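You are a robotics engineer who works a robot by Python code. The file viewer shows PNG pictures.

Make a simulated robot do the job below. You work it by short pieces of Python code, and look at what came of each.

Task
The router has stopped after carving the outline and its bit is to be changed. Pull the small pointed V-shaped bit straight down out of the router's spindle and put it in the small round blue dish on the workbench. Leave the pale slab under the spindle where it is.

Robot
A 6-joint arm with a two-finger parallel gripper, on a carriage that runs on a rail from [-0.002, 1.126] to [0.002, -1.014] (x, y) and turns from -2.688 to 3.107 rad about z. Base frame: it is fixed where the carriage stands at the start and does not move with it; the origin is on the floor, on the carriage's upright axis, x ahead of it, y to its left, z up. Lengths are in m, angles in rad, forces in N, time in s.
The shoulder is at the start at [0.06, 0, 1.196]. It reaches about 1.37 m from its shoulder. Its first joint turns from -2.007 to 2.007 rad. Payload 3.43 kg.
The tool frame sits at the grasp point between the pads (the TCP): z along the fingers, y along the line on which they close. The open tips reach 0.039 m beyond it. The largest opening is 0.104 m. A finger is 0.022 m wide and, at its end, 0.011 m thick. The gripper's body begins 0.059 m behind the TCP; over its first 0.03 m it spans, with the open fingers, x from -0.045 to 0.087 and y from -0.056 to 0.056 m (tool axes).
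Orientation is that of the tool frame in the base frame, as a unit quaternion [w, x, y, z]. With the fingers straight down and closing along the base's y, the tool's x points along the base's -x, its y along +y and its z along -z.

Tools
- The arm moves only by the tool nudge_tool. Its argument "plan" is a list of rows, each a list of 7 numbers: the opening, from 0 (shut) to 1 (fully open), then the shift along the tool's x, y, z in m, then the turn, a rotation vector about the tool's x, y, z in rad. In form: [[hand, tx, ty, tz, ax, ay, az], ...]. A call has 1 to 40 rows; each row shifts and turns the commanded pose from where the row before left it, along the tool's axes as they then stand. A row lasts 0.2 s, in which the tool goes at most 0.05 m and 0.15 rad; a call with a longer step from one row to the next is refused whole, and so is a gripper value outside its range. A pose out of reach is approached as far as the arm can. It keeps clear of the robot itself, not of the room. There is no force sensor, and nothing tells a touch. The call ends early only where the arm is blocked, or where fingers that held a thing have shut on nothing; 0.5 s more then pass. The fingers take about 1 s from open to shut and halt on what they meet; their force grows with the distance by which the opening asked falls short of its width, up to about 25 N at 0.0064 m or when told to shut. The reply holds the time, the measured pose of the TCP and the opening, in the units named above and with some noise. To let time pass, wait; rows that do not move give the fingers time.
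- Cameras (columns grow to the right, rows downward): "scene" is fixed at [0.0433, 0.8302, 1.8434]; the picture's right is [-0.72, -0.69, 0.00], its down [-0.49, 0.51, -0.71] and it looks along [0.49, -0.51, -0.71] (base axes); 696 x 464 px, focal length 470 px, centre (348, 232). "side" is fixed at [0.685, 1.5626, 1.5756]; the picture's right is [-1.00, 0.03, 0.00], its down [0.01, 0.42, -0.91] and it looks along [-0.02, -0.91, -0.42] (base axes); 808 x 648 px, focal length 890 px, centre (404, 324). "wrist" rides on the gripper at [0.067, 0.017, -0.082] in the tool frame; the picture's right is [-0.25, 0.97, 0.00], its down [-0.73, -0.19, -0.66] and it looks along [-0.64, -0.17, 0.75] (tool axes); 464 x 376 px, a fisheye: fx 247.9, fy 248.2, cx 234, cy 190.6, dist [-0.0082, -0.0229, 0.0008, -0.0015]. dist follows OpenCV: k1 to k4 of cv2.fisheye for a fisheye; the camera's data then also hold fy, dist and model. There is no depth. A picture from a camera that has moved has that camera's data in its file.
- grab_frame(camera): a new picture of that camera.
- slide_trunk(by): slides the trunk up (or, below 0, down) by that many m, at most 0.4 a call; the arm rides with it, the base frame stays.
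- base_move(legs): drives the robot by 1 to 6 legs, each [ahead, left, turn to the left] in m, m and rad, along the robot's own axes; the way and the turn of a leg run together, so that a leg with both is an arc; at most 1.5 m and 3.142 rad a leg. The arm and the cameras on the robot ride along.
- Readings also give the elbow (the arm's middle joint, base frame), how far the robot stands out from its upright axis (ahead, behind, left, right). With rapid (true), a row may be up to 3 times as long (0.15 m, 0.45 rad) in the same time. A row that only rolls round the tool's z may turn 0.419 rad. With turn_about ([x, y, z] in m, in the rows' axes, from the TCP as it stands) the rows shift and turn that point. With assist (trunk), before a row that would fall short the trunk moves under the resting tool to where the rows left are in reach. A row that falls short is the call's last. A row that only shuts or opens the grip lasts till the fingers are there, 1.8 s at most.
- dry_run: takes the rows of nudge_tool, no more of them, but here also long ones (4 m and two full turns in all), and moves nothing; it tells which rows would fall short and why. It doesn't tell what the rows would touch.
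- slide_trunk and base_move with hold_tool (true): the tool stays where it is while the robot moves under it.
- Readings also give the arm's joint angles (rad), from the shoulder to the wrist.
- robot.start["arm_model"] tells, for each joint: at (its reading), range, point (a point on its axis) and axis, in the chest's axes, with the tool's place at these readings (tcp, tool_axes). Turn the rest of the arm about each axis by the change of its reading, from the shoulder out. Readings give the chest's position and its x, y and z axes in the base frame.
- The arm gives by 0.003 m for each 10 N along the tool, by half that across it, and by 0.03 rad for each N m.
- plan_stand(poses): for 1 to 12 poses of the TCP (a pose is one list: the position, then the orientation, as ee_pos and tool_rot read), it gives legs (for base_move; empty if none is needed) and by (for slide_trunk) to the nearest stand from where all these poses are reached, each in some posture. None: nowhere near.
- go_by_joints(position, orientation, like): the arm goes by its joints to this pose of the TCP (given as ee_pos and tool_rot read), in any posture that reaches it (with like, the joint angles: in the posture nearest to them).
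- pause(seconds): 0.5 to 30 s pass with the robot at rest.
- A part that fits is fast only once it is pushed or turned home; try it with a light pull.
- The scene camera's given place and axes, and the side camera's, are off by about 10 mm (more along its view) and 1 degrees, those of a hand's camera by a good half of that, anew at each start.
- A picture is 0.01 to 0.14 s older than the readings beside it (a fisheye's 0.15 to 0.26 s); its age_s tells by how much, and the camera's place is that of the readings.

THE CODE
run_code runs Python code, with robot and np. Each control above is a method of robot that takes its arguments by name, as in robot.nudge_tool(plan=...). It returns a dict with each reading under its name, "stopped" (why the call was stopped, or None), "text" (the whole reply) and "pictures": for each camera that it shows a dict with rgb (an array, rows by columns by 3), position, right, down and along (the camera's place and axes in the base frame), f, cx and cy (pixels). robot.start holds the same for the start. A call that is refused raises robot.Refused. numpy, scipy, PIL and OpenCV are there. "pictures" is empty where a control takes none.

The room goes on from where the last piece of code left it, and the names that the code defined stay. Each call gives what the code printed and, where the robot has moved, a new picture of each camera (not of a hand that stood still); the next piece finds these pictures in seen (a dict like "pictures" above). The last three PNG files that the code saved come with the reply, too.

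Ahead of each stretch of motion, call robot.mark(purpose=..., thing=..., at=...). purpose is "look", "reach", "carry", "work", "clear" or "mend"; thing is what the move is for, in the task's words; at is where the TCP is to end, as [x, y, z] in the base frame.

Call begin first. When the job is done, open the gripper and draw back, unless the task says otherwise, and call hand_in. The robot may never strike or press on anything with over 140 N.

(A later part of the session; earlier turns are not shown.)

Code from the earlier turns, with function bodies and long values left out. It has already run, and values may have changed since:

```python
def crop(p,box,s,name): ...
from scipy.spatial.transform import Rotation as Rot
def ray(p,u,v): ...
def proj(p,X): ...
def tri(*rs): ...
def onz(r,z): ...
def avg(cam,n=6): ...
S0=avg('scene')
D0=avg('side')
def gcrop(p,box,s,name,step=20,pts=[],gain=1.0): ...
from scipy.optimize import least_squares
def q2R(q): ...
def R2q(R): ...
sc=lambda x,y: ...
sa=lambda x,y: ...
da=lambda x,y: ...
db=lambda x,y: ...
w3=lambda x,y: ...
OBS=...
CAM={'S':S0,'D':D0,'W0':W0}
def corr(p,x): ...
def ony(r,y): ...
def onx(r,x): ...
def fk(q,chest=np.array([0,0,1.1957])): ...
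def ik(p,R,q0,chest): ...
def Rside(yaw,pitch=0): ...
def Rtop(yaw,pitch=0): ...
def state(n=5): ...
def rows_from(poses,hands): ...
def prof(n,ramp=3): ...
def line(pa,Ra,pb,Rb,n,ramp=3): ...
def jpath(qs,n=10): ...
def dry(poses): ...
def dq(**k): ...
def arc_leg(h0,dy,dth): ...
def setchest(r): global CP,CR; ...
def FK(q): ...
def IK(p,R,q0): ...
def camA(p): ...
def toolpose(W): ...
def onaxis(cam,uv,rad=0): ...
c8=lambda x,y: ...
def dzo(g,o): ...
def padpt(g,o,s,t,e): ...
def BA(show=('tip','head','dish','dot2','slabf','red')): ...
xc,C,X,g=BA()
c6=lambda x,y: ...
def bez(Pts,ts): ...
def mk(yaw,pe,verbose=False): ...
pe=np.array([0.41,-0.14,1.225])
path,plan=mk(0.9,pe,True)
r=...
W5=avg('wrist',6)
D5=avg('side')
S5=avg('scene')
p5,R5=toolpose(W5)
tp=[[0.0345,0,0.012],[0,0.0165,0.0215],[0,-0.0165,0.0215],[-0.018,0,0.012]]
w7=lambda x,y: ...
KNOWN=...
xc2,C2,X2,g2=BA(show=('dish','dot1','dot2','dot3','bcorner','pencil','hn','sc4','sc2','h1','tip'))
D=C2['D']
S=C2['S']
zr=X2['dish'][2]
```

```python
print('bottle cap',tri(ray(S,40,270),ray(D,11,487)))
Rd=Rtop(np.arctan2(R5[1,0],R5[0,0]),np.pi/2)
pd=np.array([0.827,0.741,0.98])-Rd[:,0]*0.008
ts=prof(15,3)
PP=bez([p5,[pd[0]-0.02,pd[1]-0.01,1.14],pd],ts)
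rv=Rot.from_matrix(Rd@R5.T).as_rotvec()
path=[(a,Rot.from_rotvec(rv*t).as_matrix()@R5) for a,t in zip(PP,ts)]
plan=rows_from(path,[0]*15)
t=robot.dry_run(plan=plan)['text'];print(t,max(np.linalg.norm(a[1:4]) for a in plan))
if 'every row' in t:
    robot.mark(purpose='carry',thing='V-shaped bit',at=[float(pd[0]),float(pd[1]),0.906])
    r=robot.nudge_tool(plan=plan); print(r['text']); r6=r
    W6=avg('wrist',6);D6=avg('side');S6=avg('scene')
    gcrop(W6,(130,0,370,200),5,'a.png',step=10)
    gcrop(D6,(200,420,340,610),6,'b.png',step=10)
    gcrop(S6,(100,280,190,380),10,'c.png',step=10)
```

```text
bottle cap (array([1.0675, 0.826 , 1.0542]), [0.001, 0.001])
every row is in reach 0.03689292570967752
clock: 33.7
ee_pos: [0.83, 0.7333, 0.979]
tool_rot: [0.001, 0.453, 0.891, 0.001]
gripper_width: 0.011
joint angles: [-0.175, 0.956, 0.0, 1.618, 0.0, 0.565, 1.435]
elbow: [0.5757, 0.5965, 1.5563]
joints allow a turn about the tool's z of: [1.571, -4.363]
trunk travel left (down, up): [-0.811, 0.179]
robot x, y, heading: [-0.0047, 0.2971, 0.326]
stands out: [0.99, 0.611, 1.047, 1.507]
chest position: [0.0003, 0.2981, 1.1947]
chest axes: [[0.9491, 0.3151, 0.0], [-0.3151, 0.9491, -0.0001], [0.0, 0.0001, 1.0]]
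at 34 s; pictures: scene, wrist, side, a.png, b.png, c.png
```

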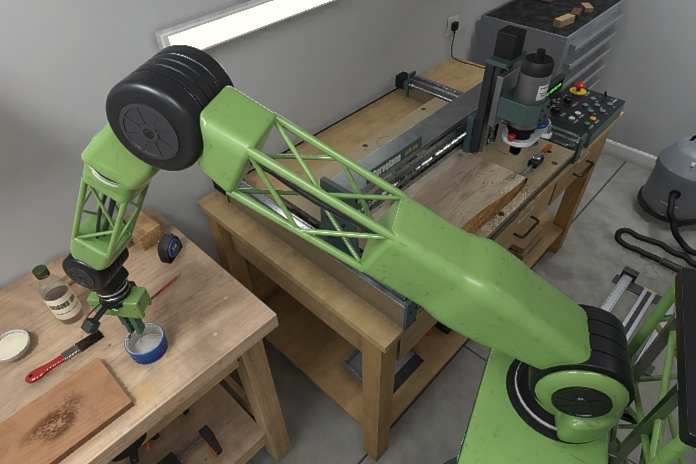

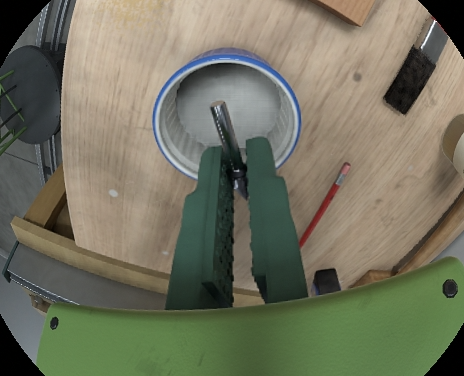

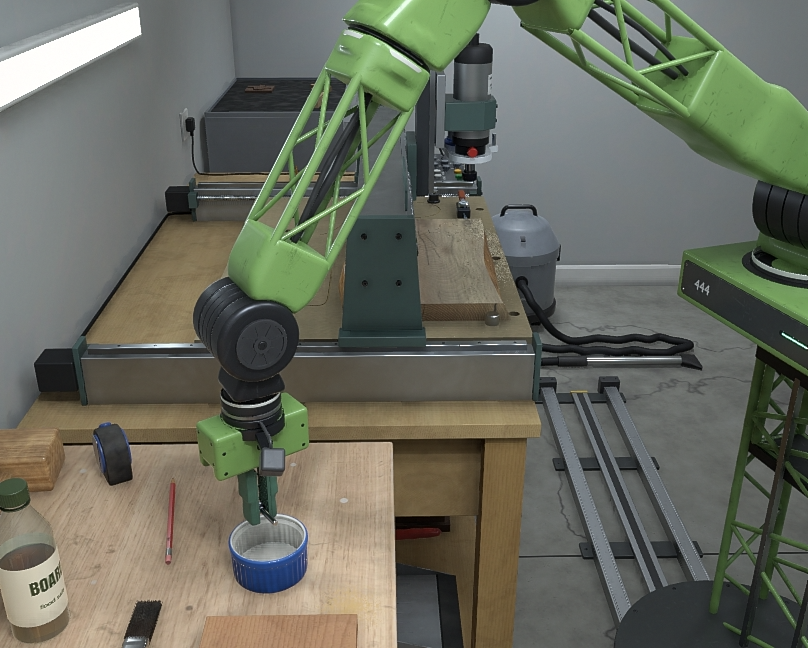

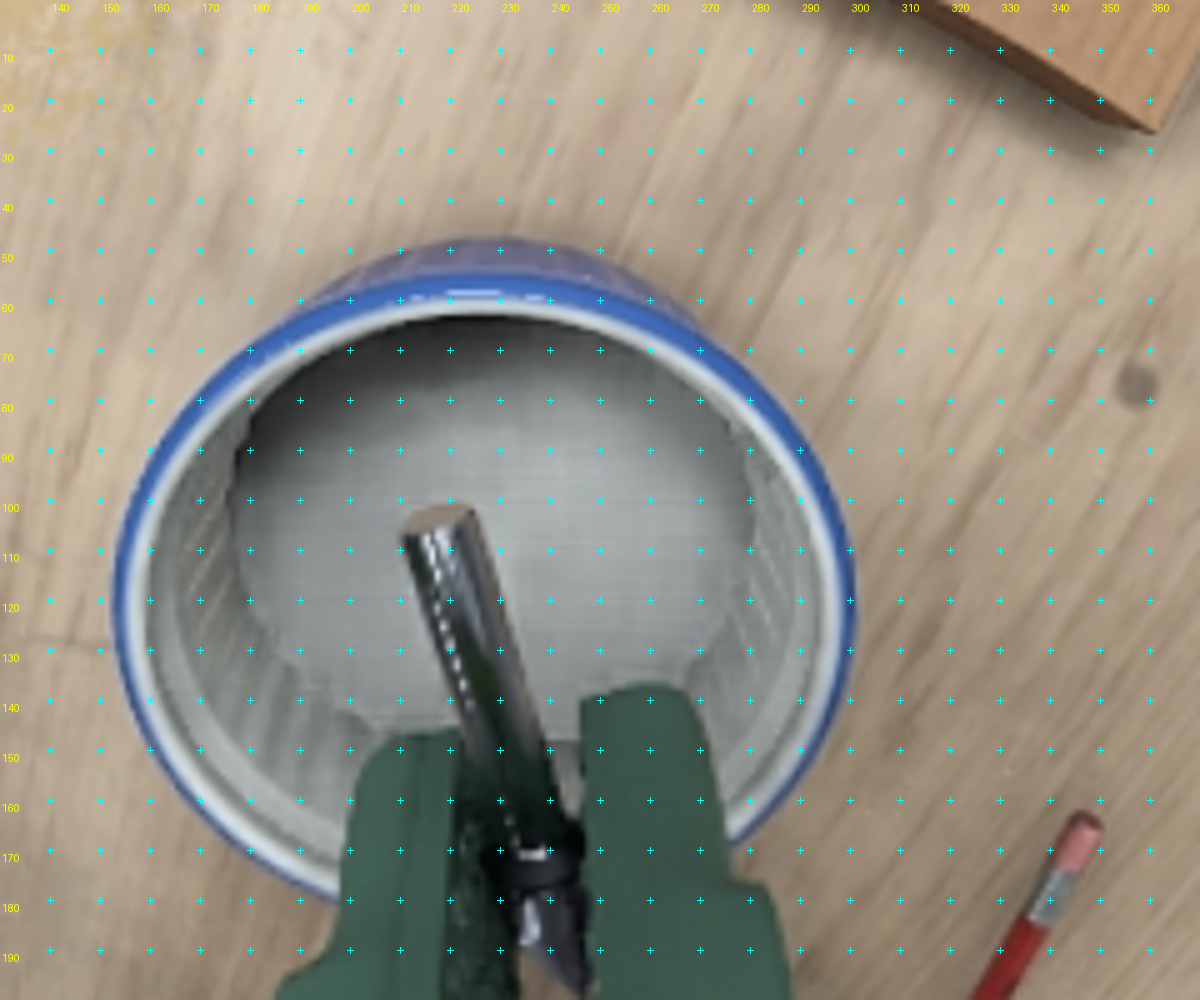

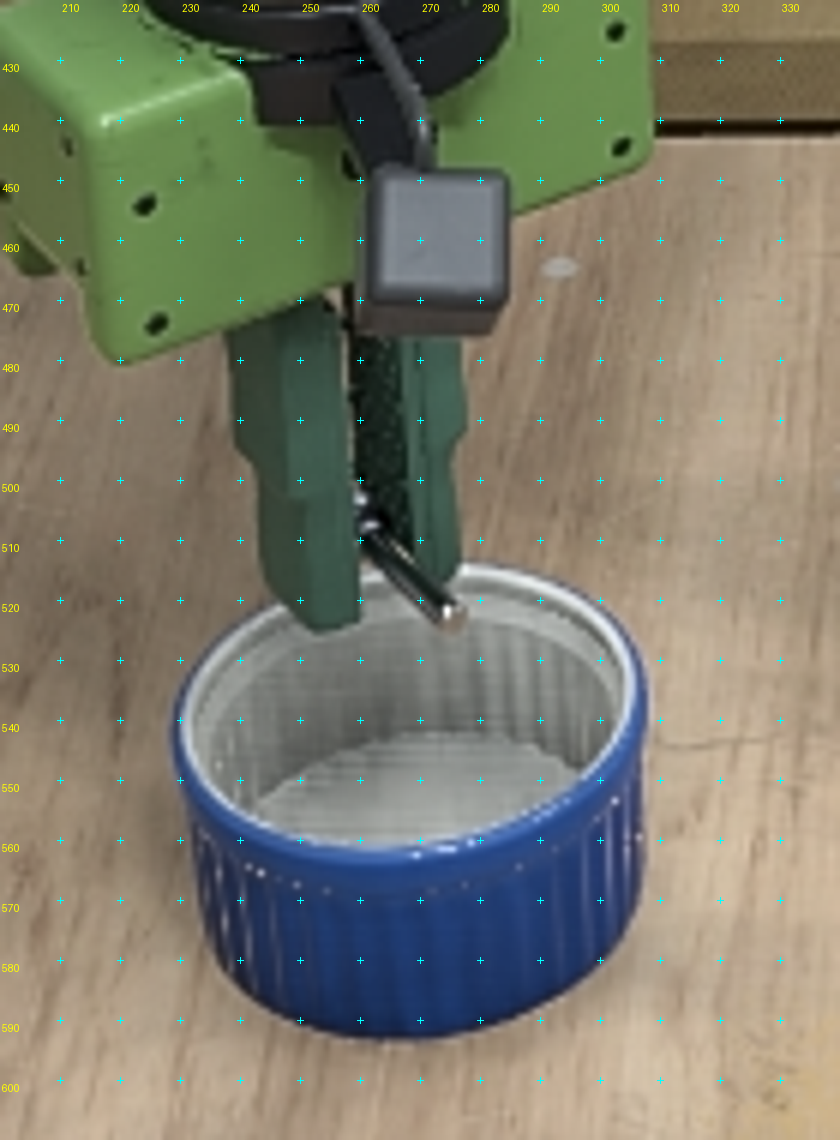

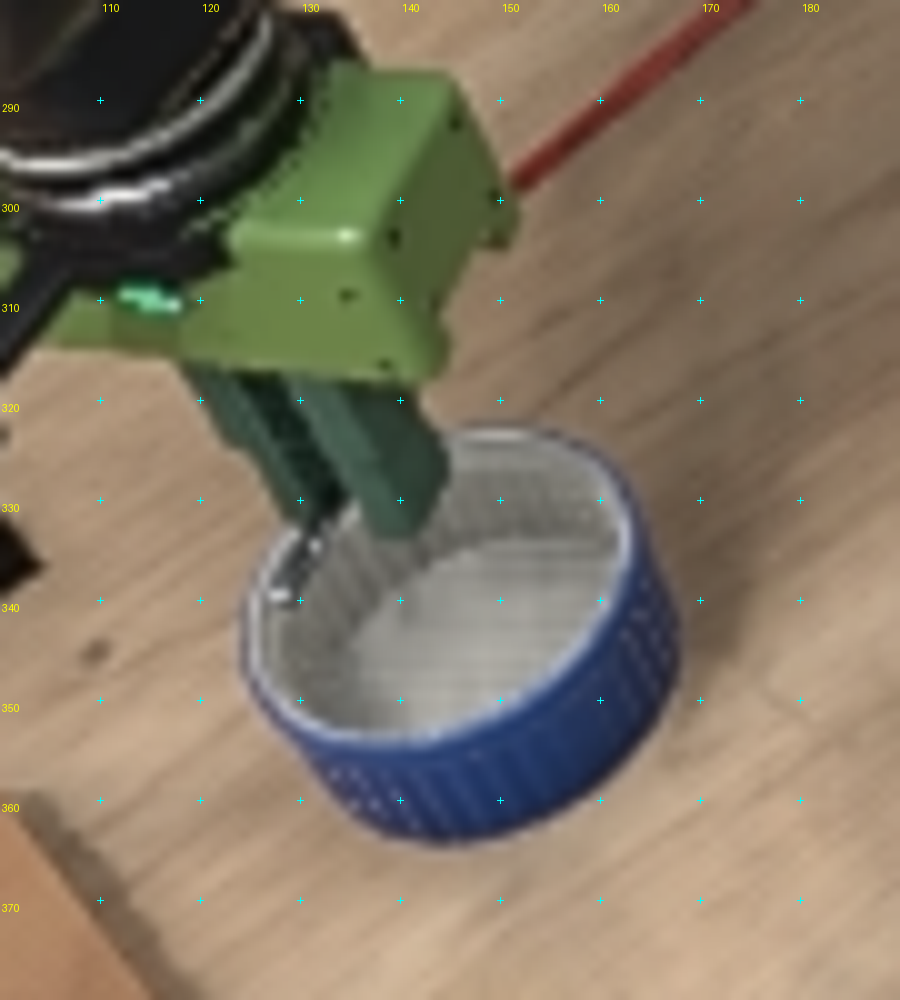

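```python
p6,R6=toolpose(W6);print(p6,R6)
W6c=corr(W6,xc[12:]);W5c=corr(W5,xc[12:])
se=p6+R6@[0.0345,0,0.0115]
def shifted(cam,uv):
    o,d=ray(cam,*uv);q=dict(cam);q['position']=o+(se-(o+d*((se-o)@d)));print('shift',q['position']-o);return q
d6=lambda x,y:(200+x/6,420+y/6);s10=lambda x,y:(100+x/10,280+y/10);a5=lambda x,y:(130+x/5,y/5)
Dl=shifted(C2['D'],d6(452,617));Sl=shifted(C2['S'],s10(280,600))
rim=[(W6c,a5(*u)) for u in [(475,299),(126,600),(840,600),(200,421),(760,404),(200,792),(780,776),(300,872),(300,340),(650,333)]]
rimD=[(Dl,d6(*u)) for u in [(181,730),(637,690),(440,565),(360,848),(250,618),(560,785),(560,591),(250,820)]]
rimS=[(Sl,s10(*u)) for u in [(248,630),(630,530),(500,431),(380,744)]]
flo=[(W6c,a5(*u)) for u in [(229,510),(755,510),(250,612),(300,675),(730,610),(690,668),(560,740),(370,722),(238,455),(745,455)]]
floD=[(Dl,d6(*u)) for u in [(445,731),(350,748),(260,800),(530,743),(585,766)]]
floS=[(Sl,s10(*u)) for u in [(540,538),(440,562),(355,640),(600,545)]]
def fitc(obs,z0):
    f=lambda x:[np.linalg.norm(onz(ray(c,*uv),x[2])[:2]-x[:2])-x[3] for c,uv in obs]
    s=least_squares(f,[0.827,0.74,z0,0.04]);print(s.x,'tool',R6.T@(s.x[:3]-p6),np.abs(s.fun).max());return s.x
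fitc(rim+rimD,0.92);fitc(rim+rimS,0.92);cr=fitc(rim+rimD+rimS,0.92)
fitc(flo+floD,0.88);fitc(flo+floS,0.88);cf=fitc(flo+floD+floS,0.88)
print('bench',tri(ray(W6c,*a5(1136,386)),ray(W5c,*OBS['dot3']['W5'])),tri(ray(W6c,*a5(1136,386)),ray(Dl,*OBS['dot3']['D']),ray(Sl,*OBS['dot3']['S'])),tri(ray(W6c,114,194),ray(W5c,*OBS['dot2']['W5'])))
```

```text
[0.8307 0.7328 0.9783] [[-0.5901  0.8074  0.0028]
 [ 0.8074  0.5901  0.0001]
 [-0.0016  0.0024 -1.    ]]
shift [-0.0037 -0.0048  0.0055]
shift [-0.0011 -0.0099 -0.0002]
[0.8246 0.73   0.9234 0.0433] tool [ 0.0015 -0.0068  0.0549] 0.002296618896984494
[0.8242 0.7296 0.9233 0.0433] tool [ 0.0014 -0.0073  0.055 ] 0.0010146320126290173
[0.8247 0.7295 0.923  0.0434] tool [ 0.001  -0.007   0.0552] 0.002346480516025977
[0.8241 0.7296 0.8841 0.0393] tool [ 0.0015 -0.0075  0.0942] 0.0009928312950191268
[0.8244 0.729  0.8833 0.0394] tool [ 0.0008 -0.0076  0.095 ] 0.000750857075828601
[0.8242 0.7291 0.8836 0.0393] tool [ 0.001  -0.0076  0.0946] 0.001052741836091324
bench (array([0.8913, 0.7967, 0.8972]), [0.0051, 0.0051]) (array([0.9092, 0.7929, 0.8748]), [0.0003, 0.0003, 0.0006]) (array([0.7426, 0.6057, 0.8822]), [0.0044, 0.0044])
at 34 s; pictures: none, as the robot has not moved
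```

```python
pf=p6+R6@[-0.007,-0.0073,0.070]
ts=prof(8,2)
PP=bez([p6,p6+R6@[-0.007,-0.0073,0.02],p6+R6@[-0.007,-0.0073,0.035],pf],ts)
plan=rows_from([(a,R6) for a in PP],[0]*8)
robot.mark(purpose='carry',thing='V-shaped bit',at=[float(a) for a in pf])
r=robot.nudge_tool(plan=plan); print(r['text']); r7=r
W7=avg('wrist',6);D7=avg('side')
p7,R7=toolpose(W7);W7c=corr(W7,xc[12:]);print(p7,pf)
ring=lambda c:[proj(W7c,[c[0]+c[3]*np.cos(a),c[1]+c[3]*np.sin(a),c[2]]) for a in np.linspace(0,2*np.pi,24,endpoint=False)]
gcrop(W7,(90,50,390,330),4,'a.png',step=20,pts=ring(cf)+ring(cr))
gcrop(D7,(200,460,340,610),6,'b.png',step=10)
```

```text
clock: 35.5
ee_pos: [0.8282, 0.7254, 0.9099]
tool_rot: [0.001, 0.453, 0.891, 0.001]
gripper_width: 0.011
joint angles: [-0.166, 1.033, 0.0, 1.621, 0.0, 0.487, 1.426]
elbow: [0.6003, 0.6031, 1.5118]
joints allow a turn about the tool's z of: [1.571, -4.363]
trunk travel left (down, up): [-0.811, 0.179]
robot x, y, heading: [-0.0047, 0.2971, 0.326]
stands out: [0.986, 0.611, 1.047, 1.507]
chest position: [0.0003, 0.298, 1.1948]
chest axes: [[0.9491, 0.3151, 0.0], [-0.3151, 0.9491, 0.0], [0.0, 0.0, 1.0]]
[0.8298 0.7244 0.9098] [0.8292 0.7228 0.9083]
at 36 s; pictures: scene, wrist, side, a.png, b.png
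```

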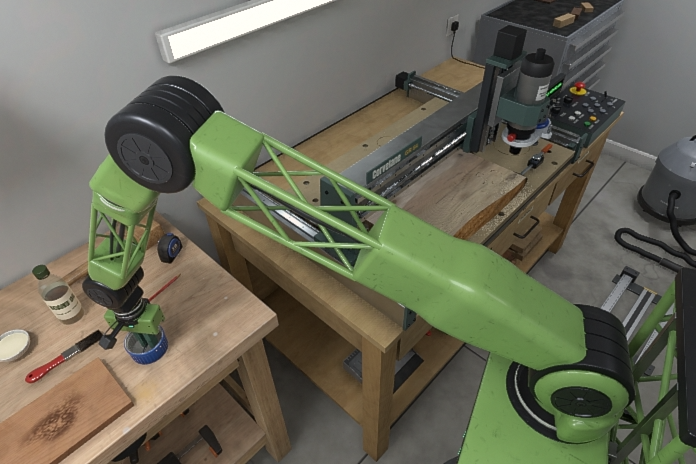

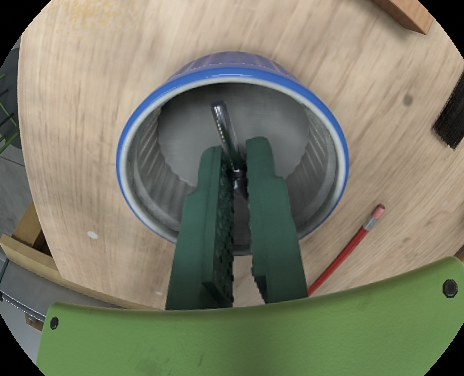

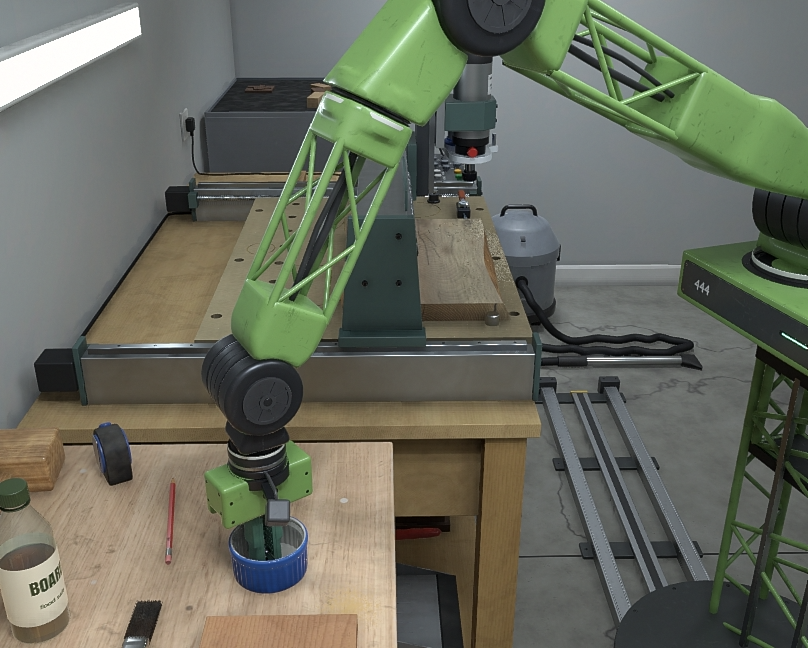

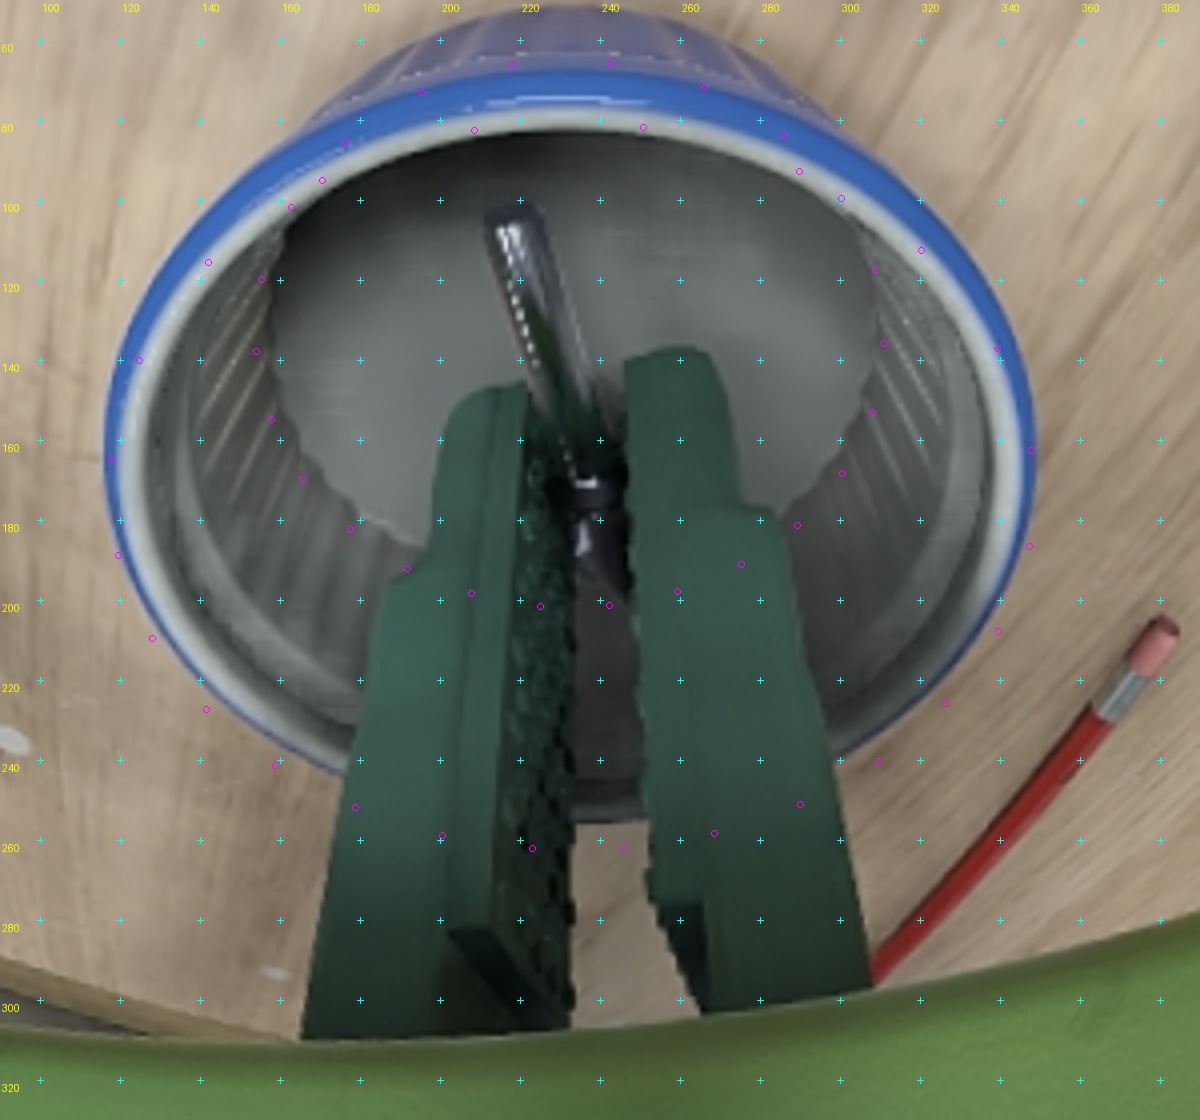

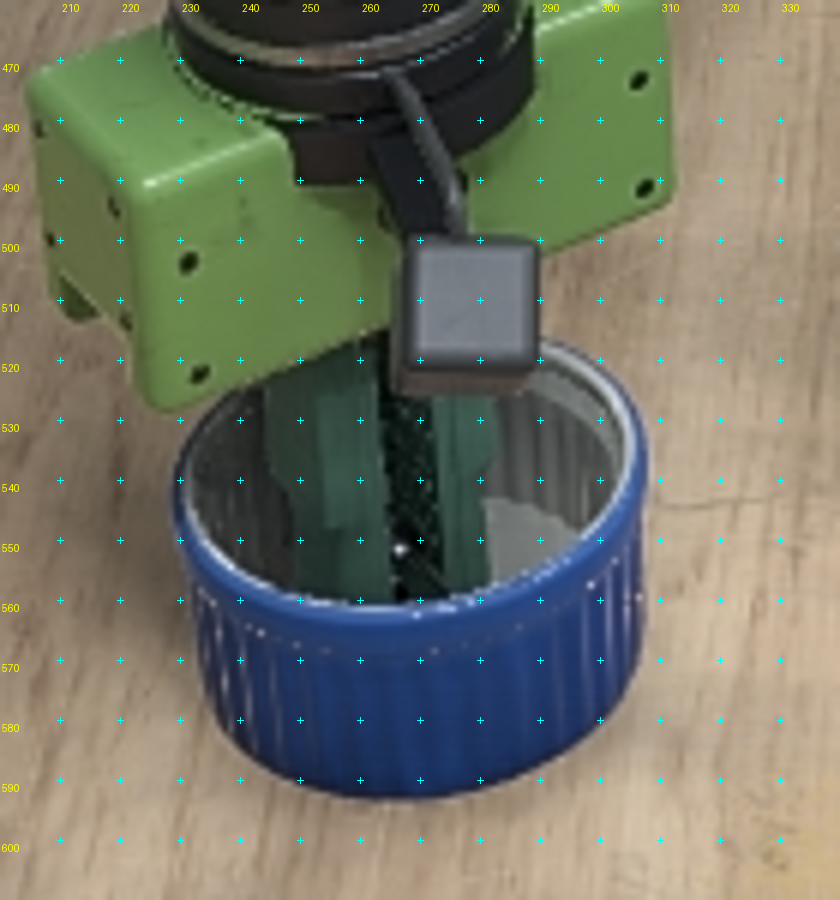

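```python
a4=lambda x,y:(90+x/4,50+y/4)
W7k=dict(W6c);W7k['position']=W6c['position']+(pf-p6)
rim7=[(W7k,a4(*u)) for u in [(570,110),(122,450),(1018,450),(200,258),(930,246),(300,744),(900,706),(300,180),(800,164)]]
flo7=[(W7k,a4(*u)) for u in [(271,310),(876,310),(280,400),(325,475),(400,535),(862,400),(820,475),(785,514)]]
a=fitc(rim+rim7,0.92);b=fitc(flo+flo7,0.88)
print('floor below TCP',pf[2]-b[2],'rim',pf[2]-a[2], R6.T@(b[:3]-pf))
print('bench',tri(ray(W6c,*a5(1136,386)),ray(W7k,408.3,99.5)))
for z in (0.878,0.880,0.882,0.884):
    s=least_squares(lambda x:[np.linalg.norm(onz(ray(c,*uv),z)[:2]-x[:2])-x[2] for c,uv in flo7],[0.82,0.73,0.04]);print(z,s.x)
```

```text
[0.8258 0.7236 0.9113 0.047 ] tool [-0.0044 -0.0095  0.067 ] 0.0013710900921464694
[0.8261 0.7228 0.8675 0.0429] tool [-0.0051 -0.0099  0.1107] 0.0006362021132005208
floor below TCP 0.0407313832234496 rim -0.0030220359204625735 [ 0.0019 -0.0026  0.0407]
bench (array([0.9192, 0.7928, 0.8571]), [0.0, 0.0])
0.878 [0.8239 0.7279 0.0389]
0.88 [0.8235 0.729  0.0382]
0.882 [0.8231 0.73   0.0375]
0.884 [0.8227 0.7311 0.0368]
at 36 s; pictures: none, as the robot has not moved
```

```python
d7=lambda x,y:(200+x/6,460+y/6)
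def onplane(rr,pt,n):
    o,d=rr;return o+d*((pt-o)@n)/(d@n)
for u6,u7 in [((157,323),(199,373)),((145,204),(189,263)),((622,146),(645,187)),((616,31),(639,80))]:
    A=onplane(ray(Dl,*d6(*u6)),p6+R6[:,0]*0.025,R6[:,0]);print(R6.T@(A-p6),proj(Dl,A+pf-p6),d7(*u7),proj(Dl,A+pf-p6+[0,0,0.005]))
gcrop(S6,(80,270,180,380),9,'a.png',step=10)
S7=avg('scene');gcrop(S7,(80,270,180,380),9,'b.png',step=10)
# camera shift from bench marks
marks=[(a5(1136,386),(408.3,99.5)),((114,194),(92.5,235.3)),(a5(1086,822),a4(1162,628))]
for zb in (0.875,0.878):
    Xs=[onz(ray(W6c,*a_),zb+(0.004 if i==2 else 0)) for i,(a_,b_) in enumerate(marks)]
    def f(x):
        c=dict(W6c);c['position']=W6c['position']+x
        return np.r_[np.ravel([proj(c,Xm)-m[1] for Xm,m in zip(Xs,marks)]),[2000*(np.linalg.norm(onz(ray(c,*uv),cr[2])[:2]-cr[:2])-cr[3]) for _,uv in rim7]]
    s=least_squares(f,pf-p6);print(s.x,pf-p6,np.round(s.fun,1))
```

```text
[ 0.025   0.049  -0.0692] [234.2009 521.6418] (233.16666666666666, 522.1666666666666) [233.8499 517.9509]
[ 0.025   0.0492 -0.0941] [232.3682 503.1195] (231.5, 503.8333333333333) [232.0094 499.3477]
[ 0.025  -0.0467 -0.0693] [308.4001 490.8117] (307.5, 491.1666666666667) [308.2188 487.2458]
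[ 0.025  -0.0466 -0.0943] [307.4868 472.849 ] (306.5, 473.3333333333333) [307.3017 469.209 ]
[-0.0007 -0.0085 -0.0641] [-0.0016 -0.01   -0.07  ] [-0.8  0.3  0.4  0.4  0.2 -0.3 -0.9  0.6  0.2  0.6  0.7 -0.7 -0.1 -0.3
 -1.1]
[-0.0007 -0.0085 -0.0638] [-0.0016 -0.01   -0.07  ] [-0.   0.7  0.   1.   0.7  0.4 -1.   0.7  0.5  0.5  0.8 -0.3  0.5 -0.4
 -1.1]
at 36 s; pictures: a.png, b.png
```

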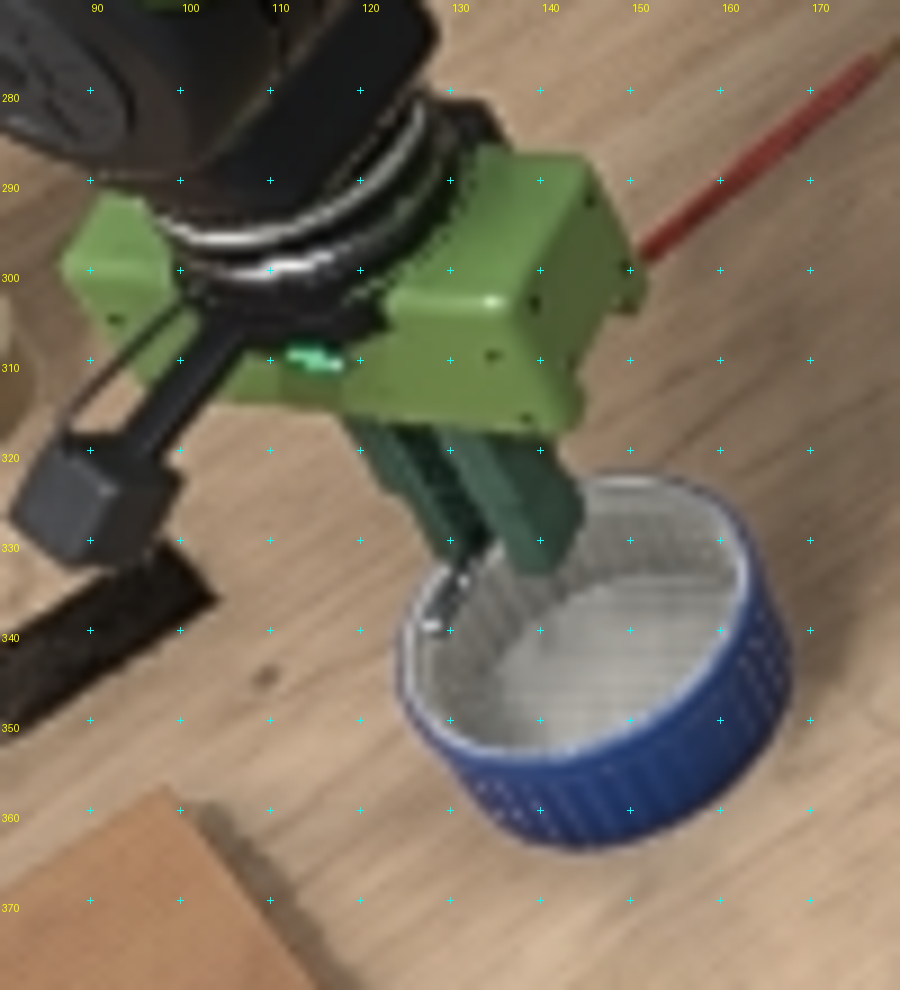

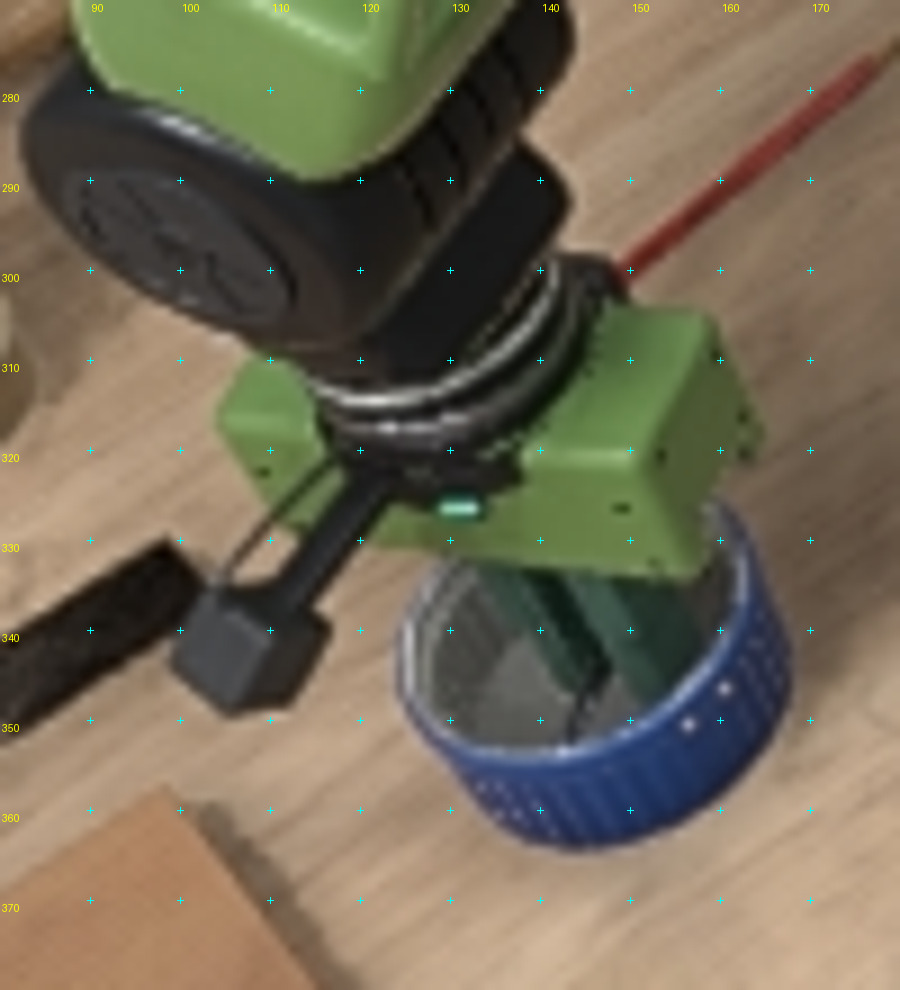

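```python
W8=avg('wrist',6);print(W8['age_s'],W7['age_s'],W6['age_s'])
print(np.abs(W8['rgb'].astype(float)-W7['rgb']).mean())
gcrop(W8,(90,50,390,330),4,'a.png',step=20,pts=[uv for _,uv in rim7+flo7])
# floor and rim from this pose only
for nm,obs,z0 in [('rim',rim7+rimD+rimS,0.92),('floor',flo7+floD+floS,0.88),('rim fixed',rimD+rimS,0.92),('floor fixed',floD+floS,0.88)]:
    print(nm);k=fitc(obs,z0);print('  below TCP',pf[2]-k[2])
s9=lambda x,y:(80+x/9,270+y/9)
for us,ud in [((s9(493,356),s9(623,508)),(d6(616,31),d7(639,80))),((s9(116,320),s9(263,472)),(d6(145,204),d7(189,263)))]:
    A=tri(ray(Sl,*us[0]),ray(Dl,*ud[0]));B=tri(ray(Sl,*us[1]),ray(Dl,*ud[1]));print(A,B,B[0]-A[0])
```

```text
0.255 0.255 0.255
4.117615477500611
rim
[0.8246 0.7287 0.9212 0.0428] tool [ 0.0004 -0.0075  0.057 ] 0.004504204552191769
  below TCP -0.012971590898482988
floor
[0.8241 0.7286 0.8854 0.0367] tool [ 0.0007 -0.0081  0.0929] 0.0032176104755579638
  below TCP 0.022891302996950302
rim fixed
[0.8253 0.7289 0.9225 0.0432] tool [ 0.0002 -0.0068  0.0558] 0.0017897034815301804
  below TCP -0.014218674555685151
floor fixed
[0.8239 0.729  0.8828 0.0402] tool [ 0.0012 -0.008   0.0954] 0.000818273625932342
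  below TCP 0.025459105987735375
(array([0.7786, 0.7225, 1.0709]), [0.0004, 0.0004]) (array([0.7781, 0.714 , 1.0011]), [0.0004, 0.0004]) [-0.0005 -0.0085 -0.0699]
(array([0.8561, 0.7782, 1.0698]), [0.0002, 0.0002]) (array([0.8554, 0.7699, 1.    ]), [0.0001, 0.0001]) [-0.0008 -0.0084 -0.0699]
at 36 s; pictures: a.png
```

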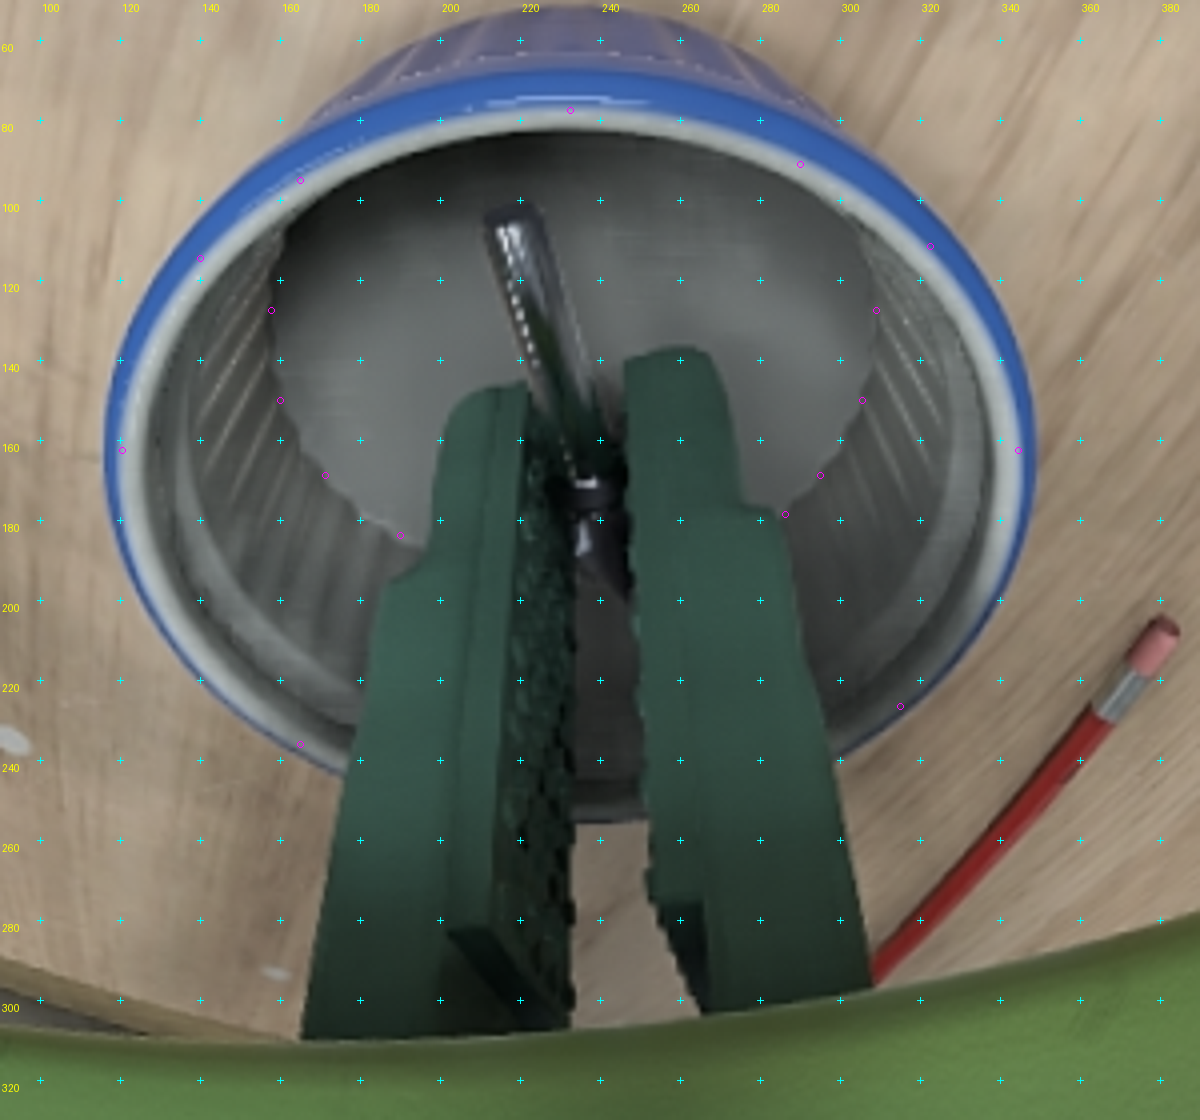

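```python
robot.mark(purpose='clear',thing='V-shaped bit',at=[0.829,0.724,1.04])
plan=[[0.11,0,0,0.001,0,0,0],[0.19,0,0,0,0,0,0],[0.2,0,0,-0.005,0,0,0],[0.2,0,0,-0.014,0,0,0],[0.2,0,0,-0.022,0,0,0],[0.2,0,0,-0.026,0,0,0],[0.2,0,0,-0.026,0,0,0],[0.45,0,0,-0.02,0,0,0],[0.75,0,0,-0.013,0,0,0],[1,0,0,-0.006,0,0,0]]
r=robot.nudge_tool(plan=plan); print(r['text'])
W9=avg('wrist',4);D9=avg('side');S9=avg('scene')
gcrop(W9,(150,20,310,160),6,'a.png',step=20)
gcrop(S9,(110,310,180,375),12,'b.png',step=10)
a=np.hstack([D0['rgb'][130:340,400:540],D9['rgb'][130:340,400:540]])
b=np.hstack([S0['rgb'][90:300,420:630],S9['rgb'][90:300,420:630]])
crop(np.hstack([a,b]),(0,0,700,210),2,'c.png')
```

```text
clock: 38.0
ee_pos: [0.8305, 0.7255, 1.038]
tool_rot: [0.0, 0.453, 0.891, -0.002]
gripper_width: 0.104
joint angles: [-0.166, 0.887, 0.0, 1.618, -0.003, 0.639, 1.429]
elbow: [0.5559, 0.5782, 1.5953]
joints allow a turn about the tool's z of: [1.571, -4.363]
trunk travel left (down, up): [-0.811, 0.179]
robot x, y, heading: [-0.0047, 0.2971, 0.326]
stands out: [0.989, 0.611, 1.047, 1.507]
chest position: [0.0003, 0.298, 1.1947]
chest axes: [[0.9491, 0.315, 0.0], [-0.315, 0.9491, 0.0], [0.0, 0.0, 1.0]]
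at 38 s; pictures: scene, wrist, side, a.png, b.png, c.png
```

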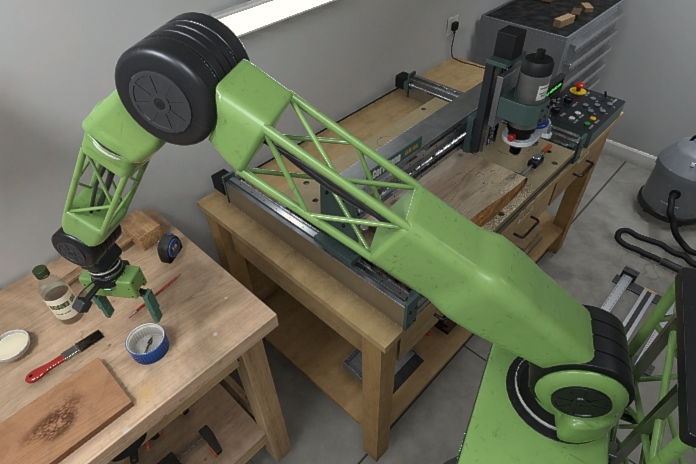

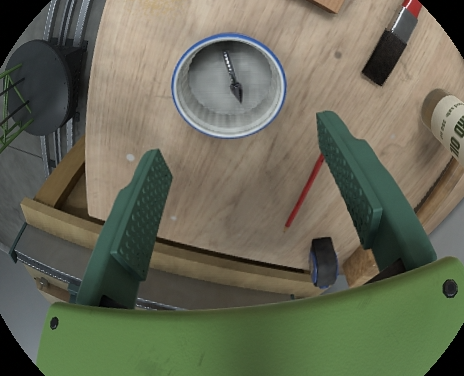

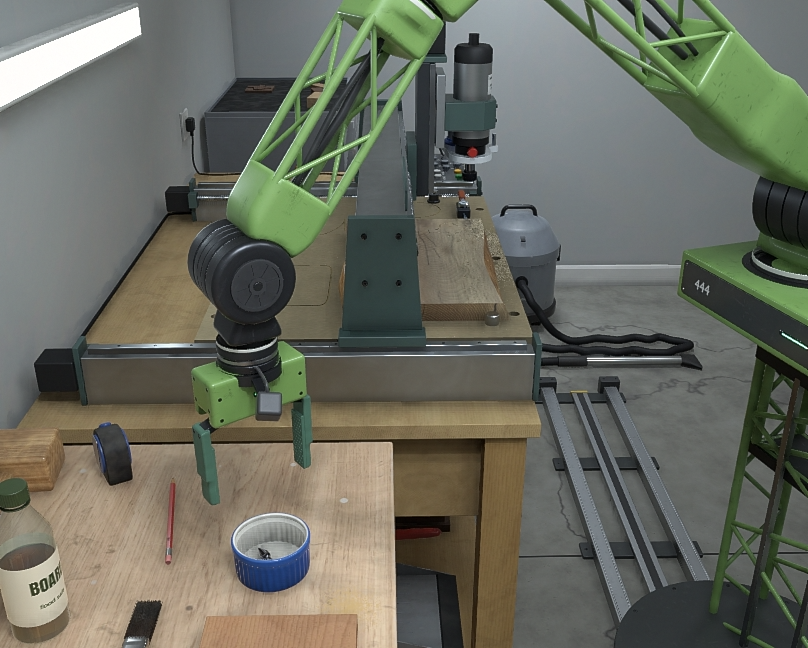

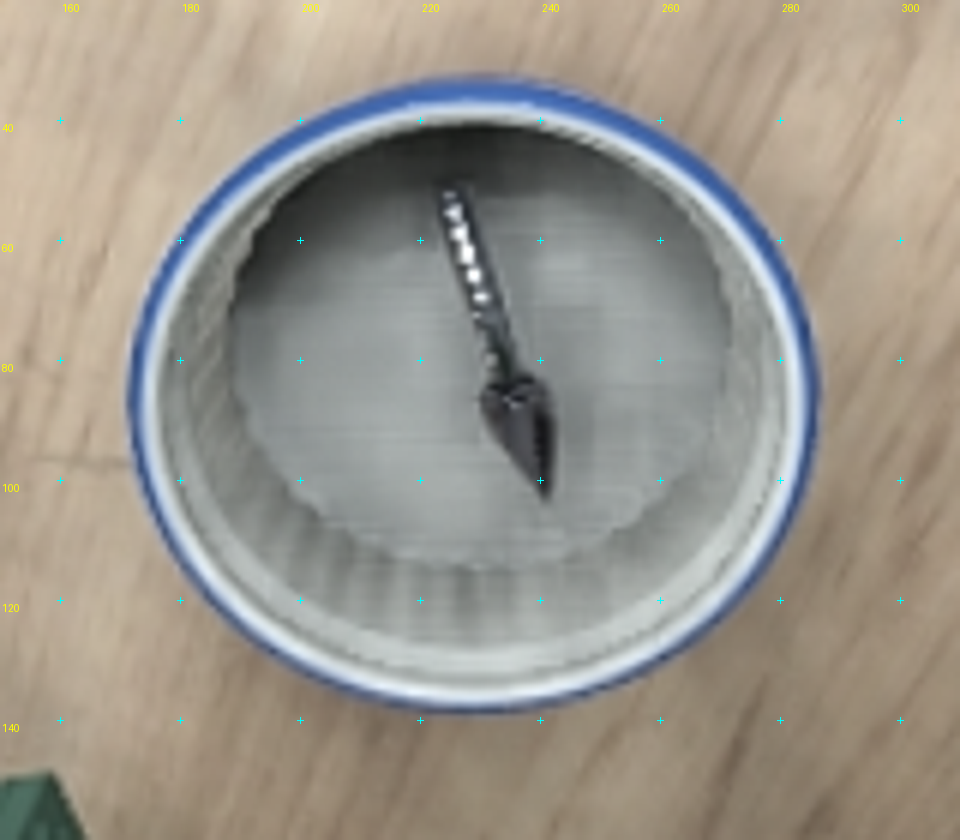

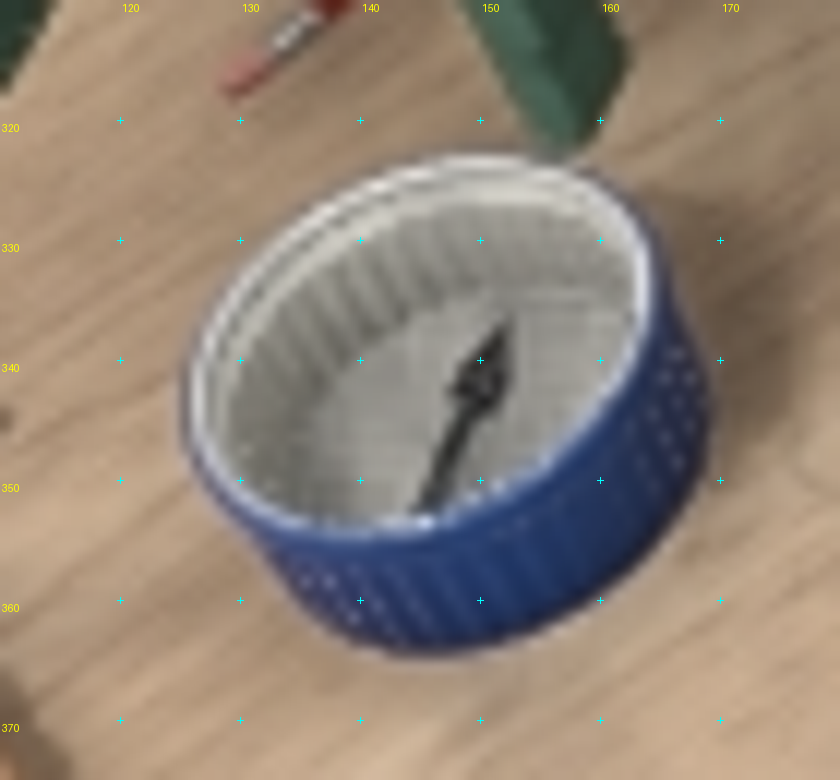

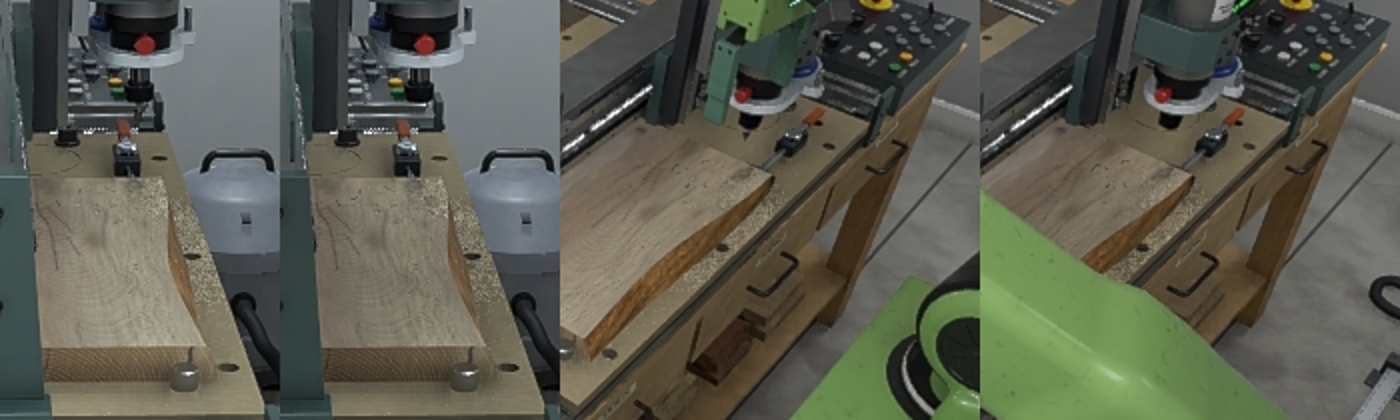

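Request:
hand_in()

```text
Handed in.
```

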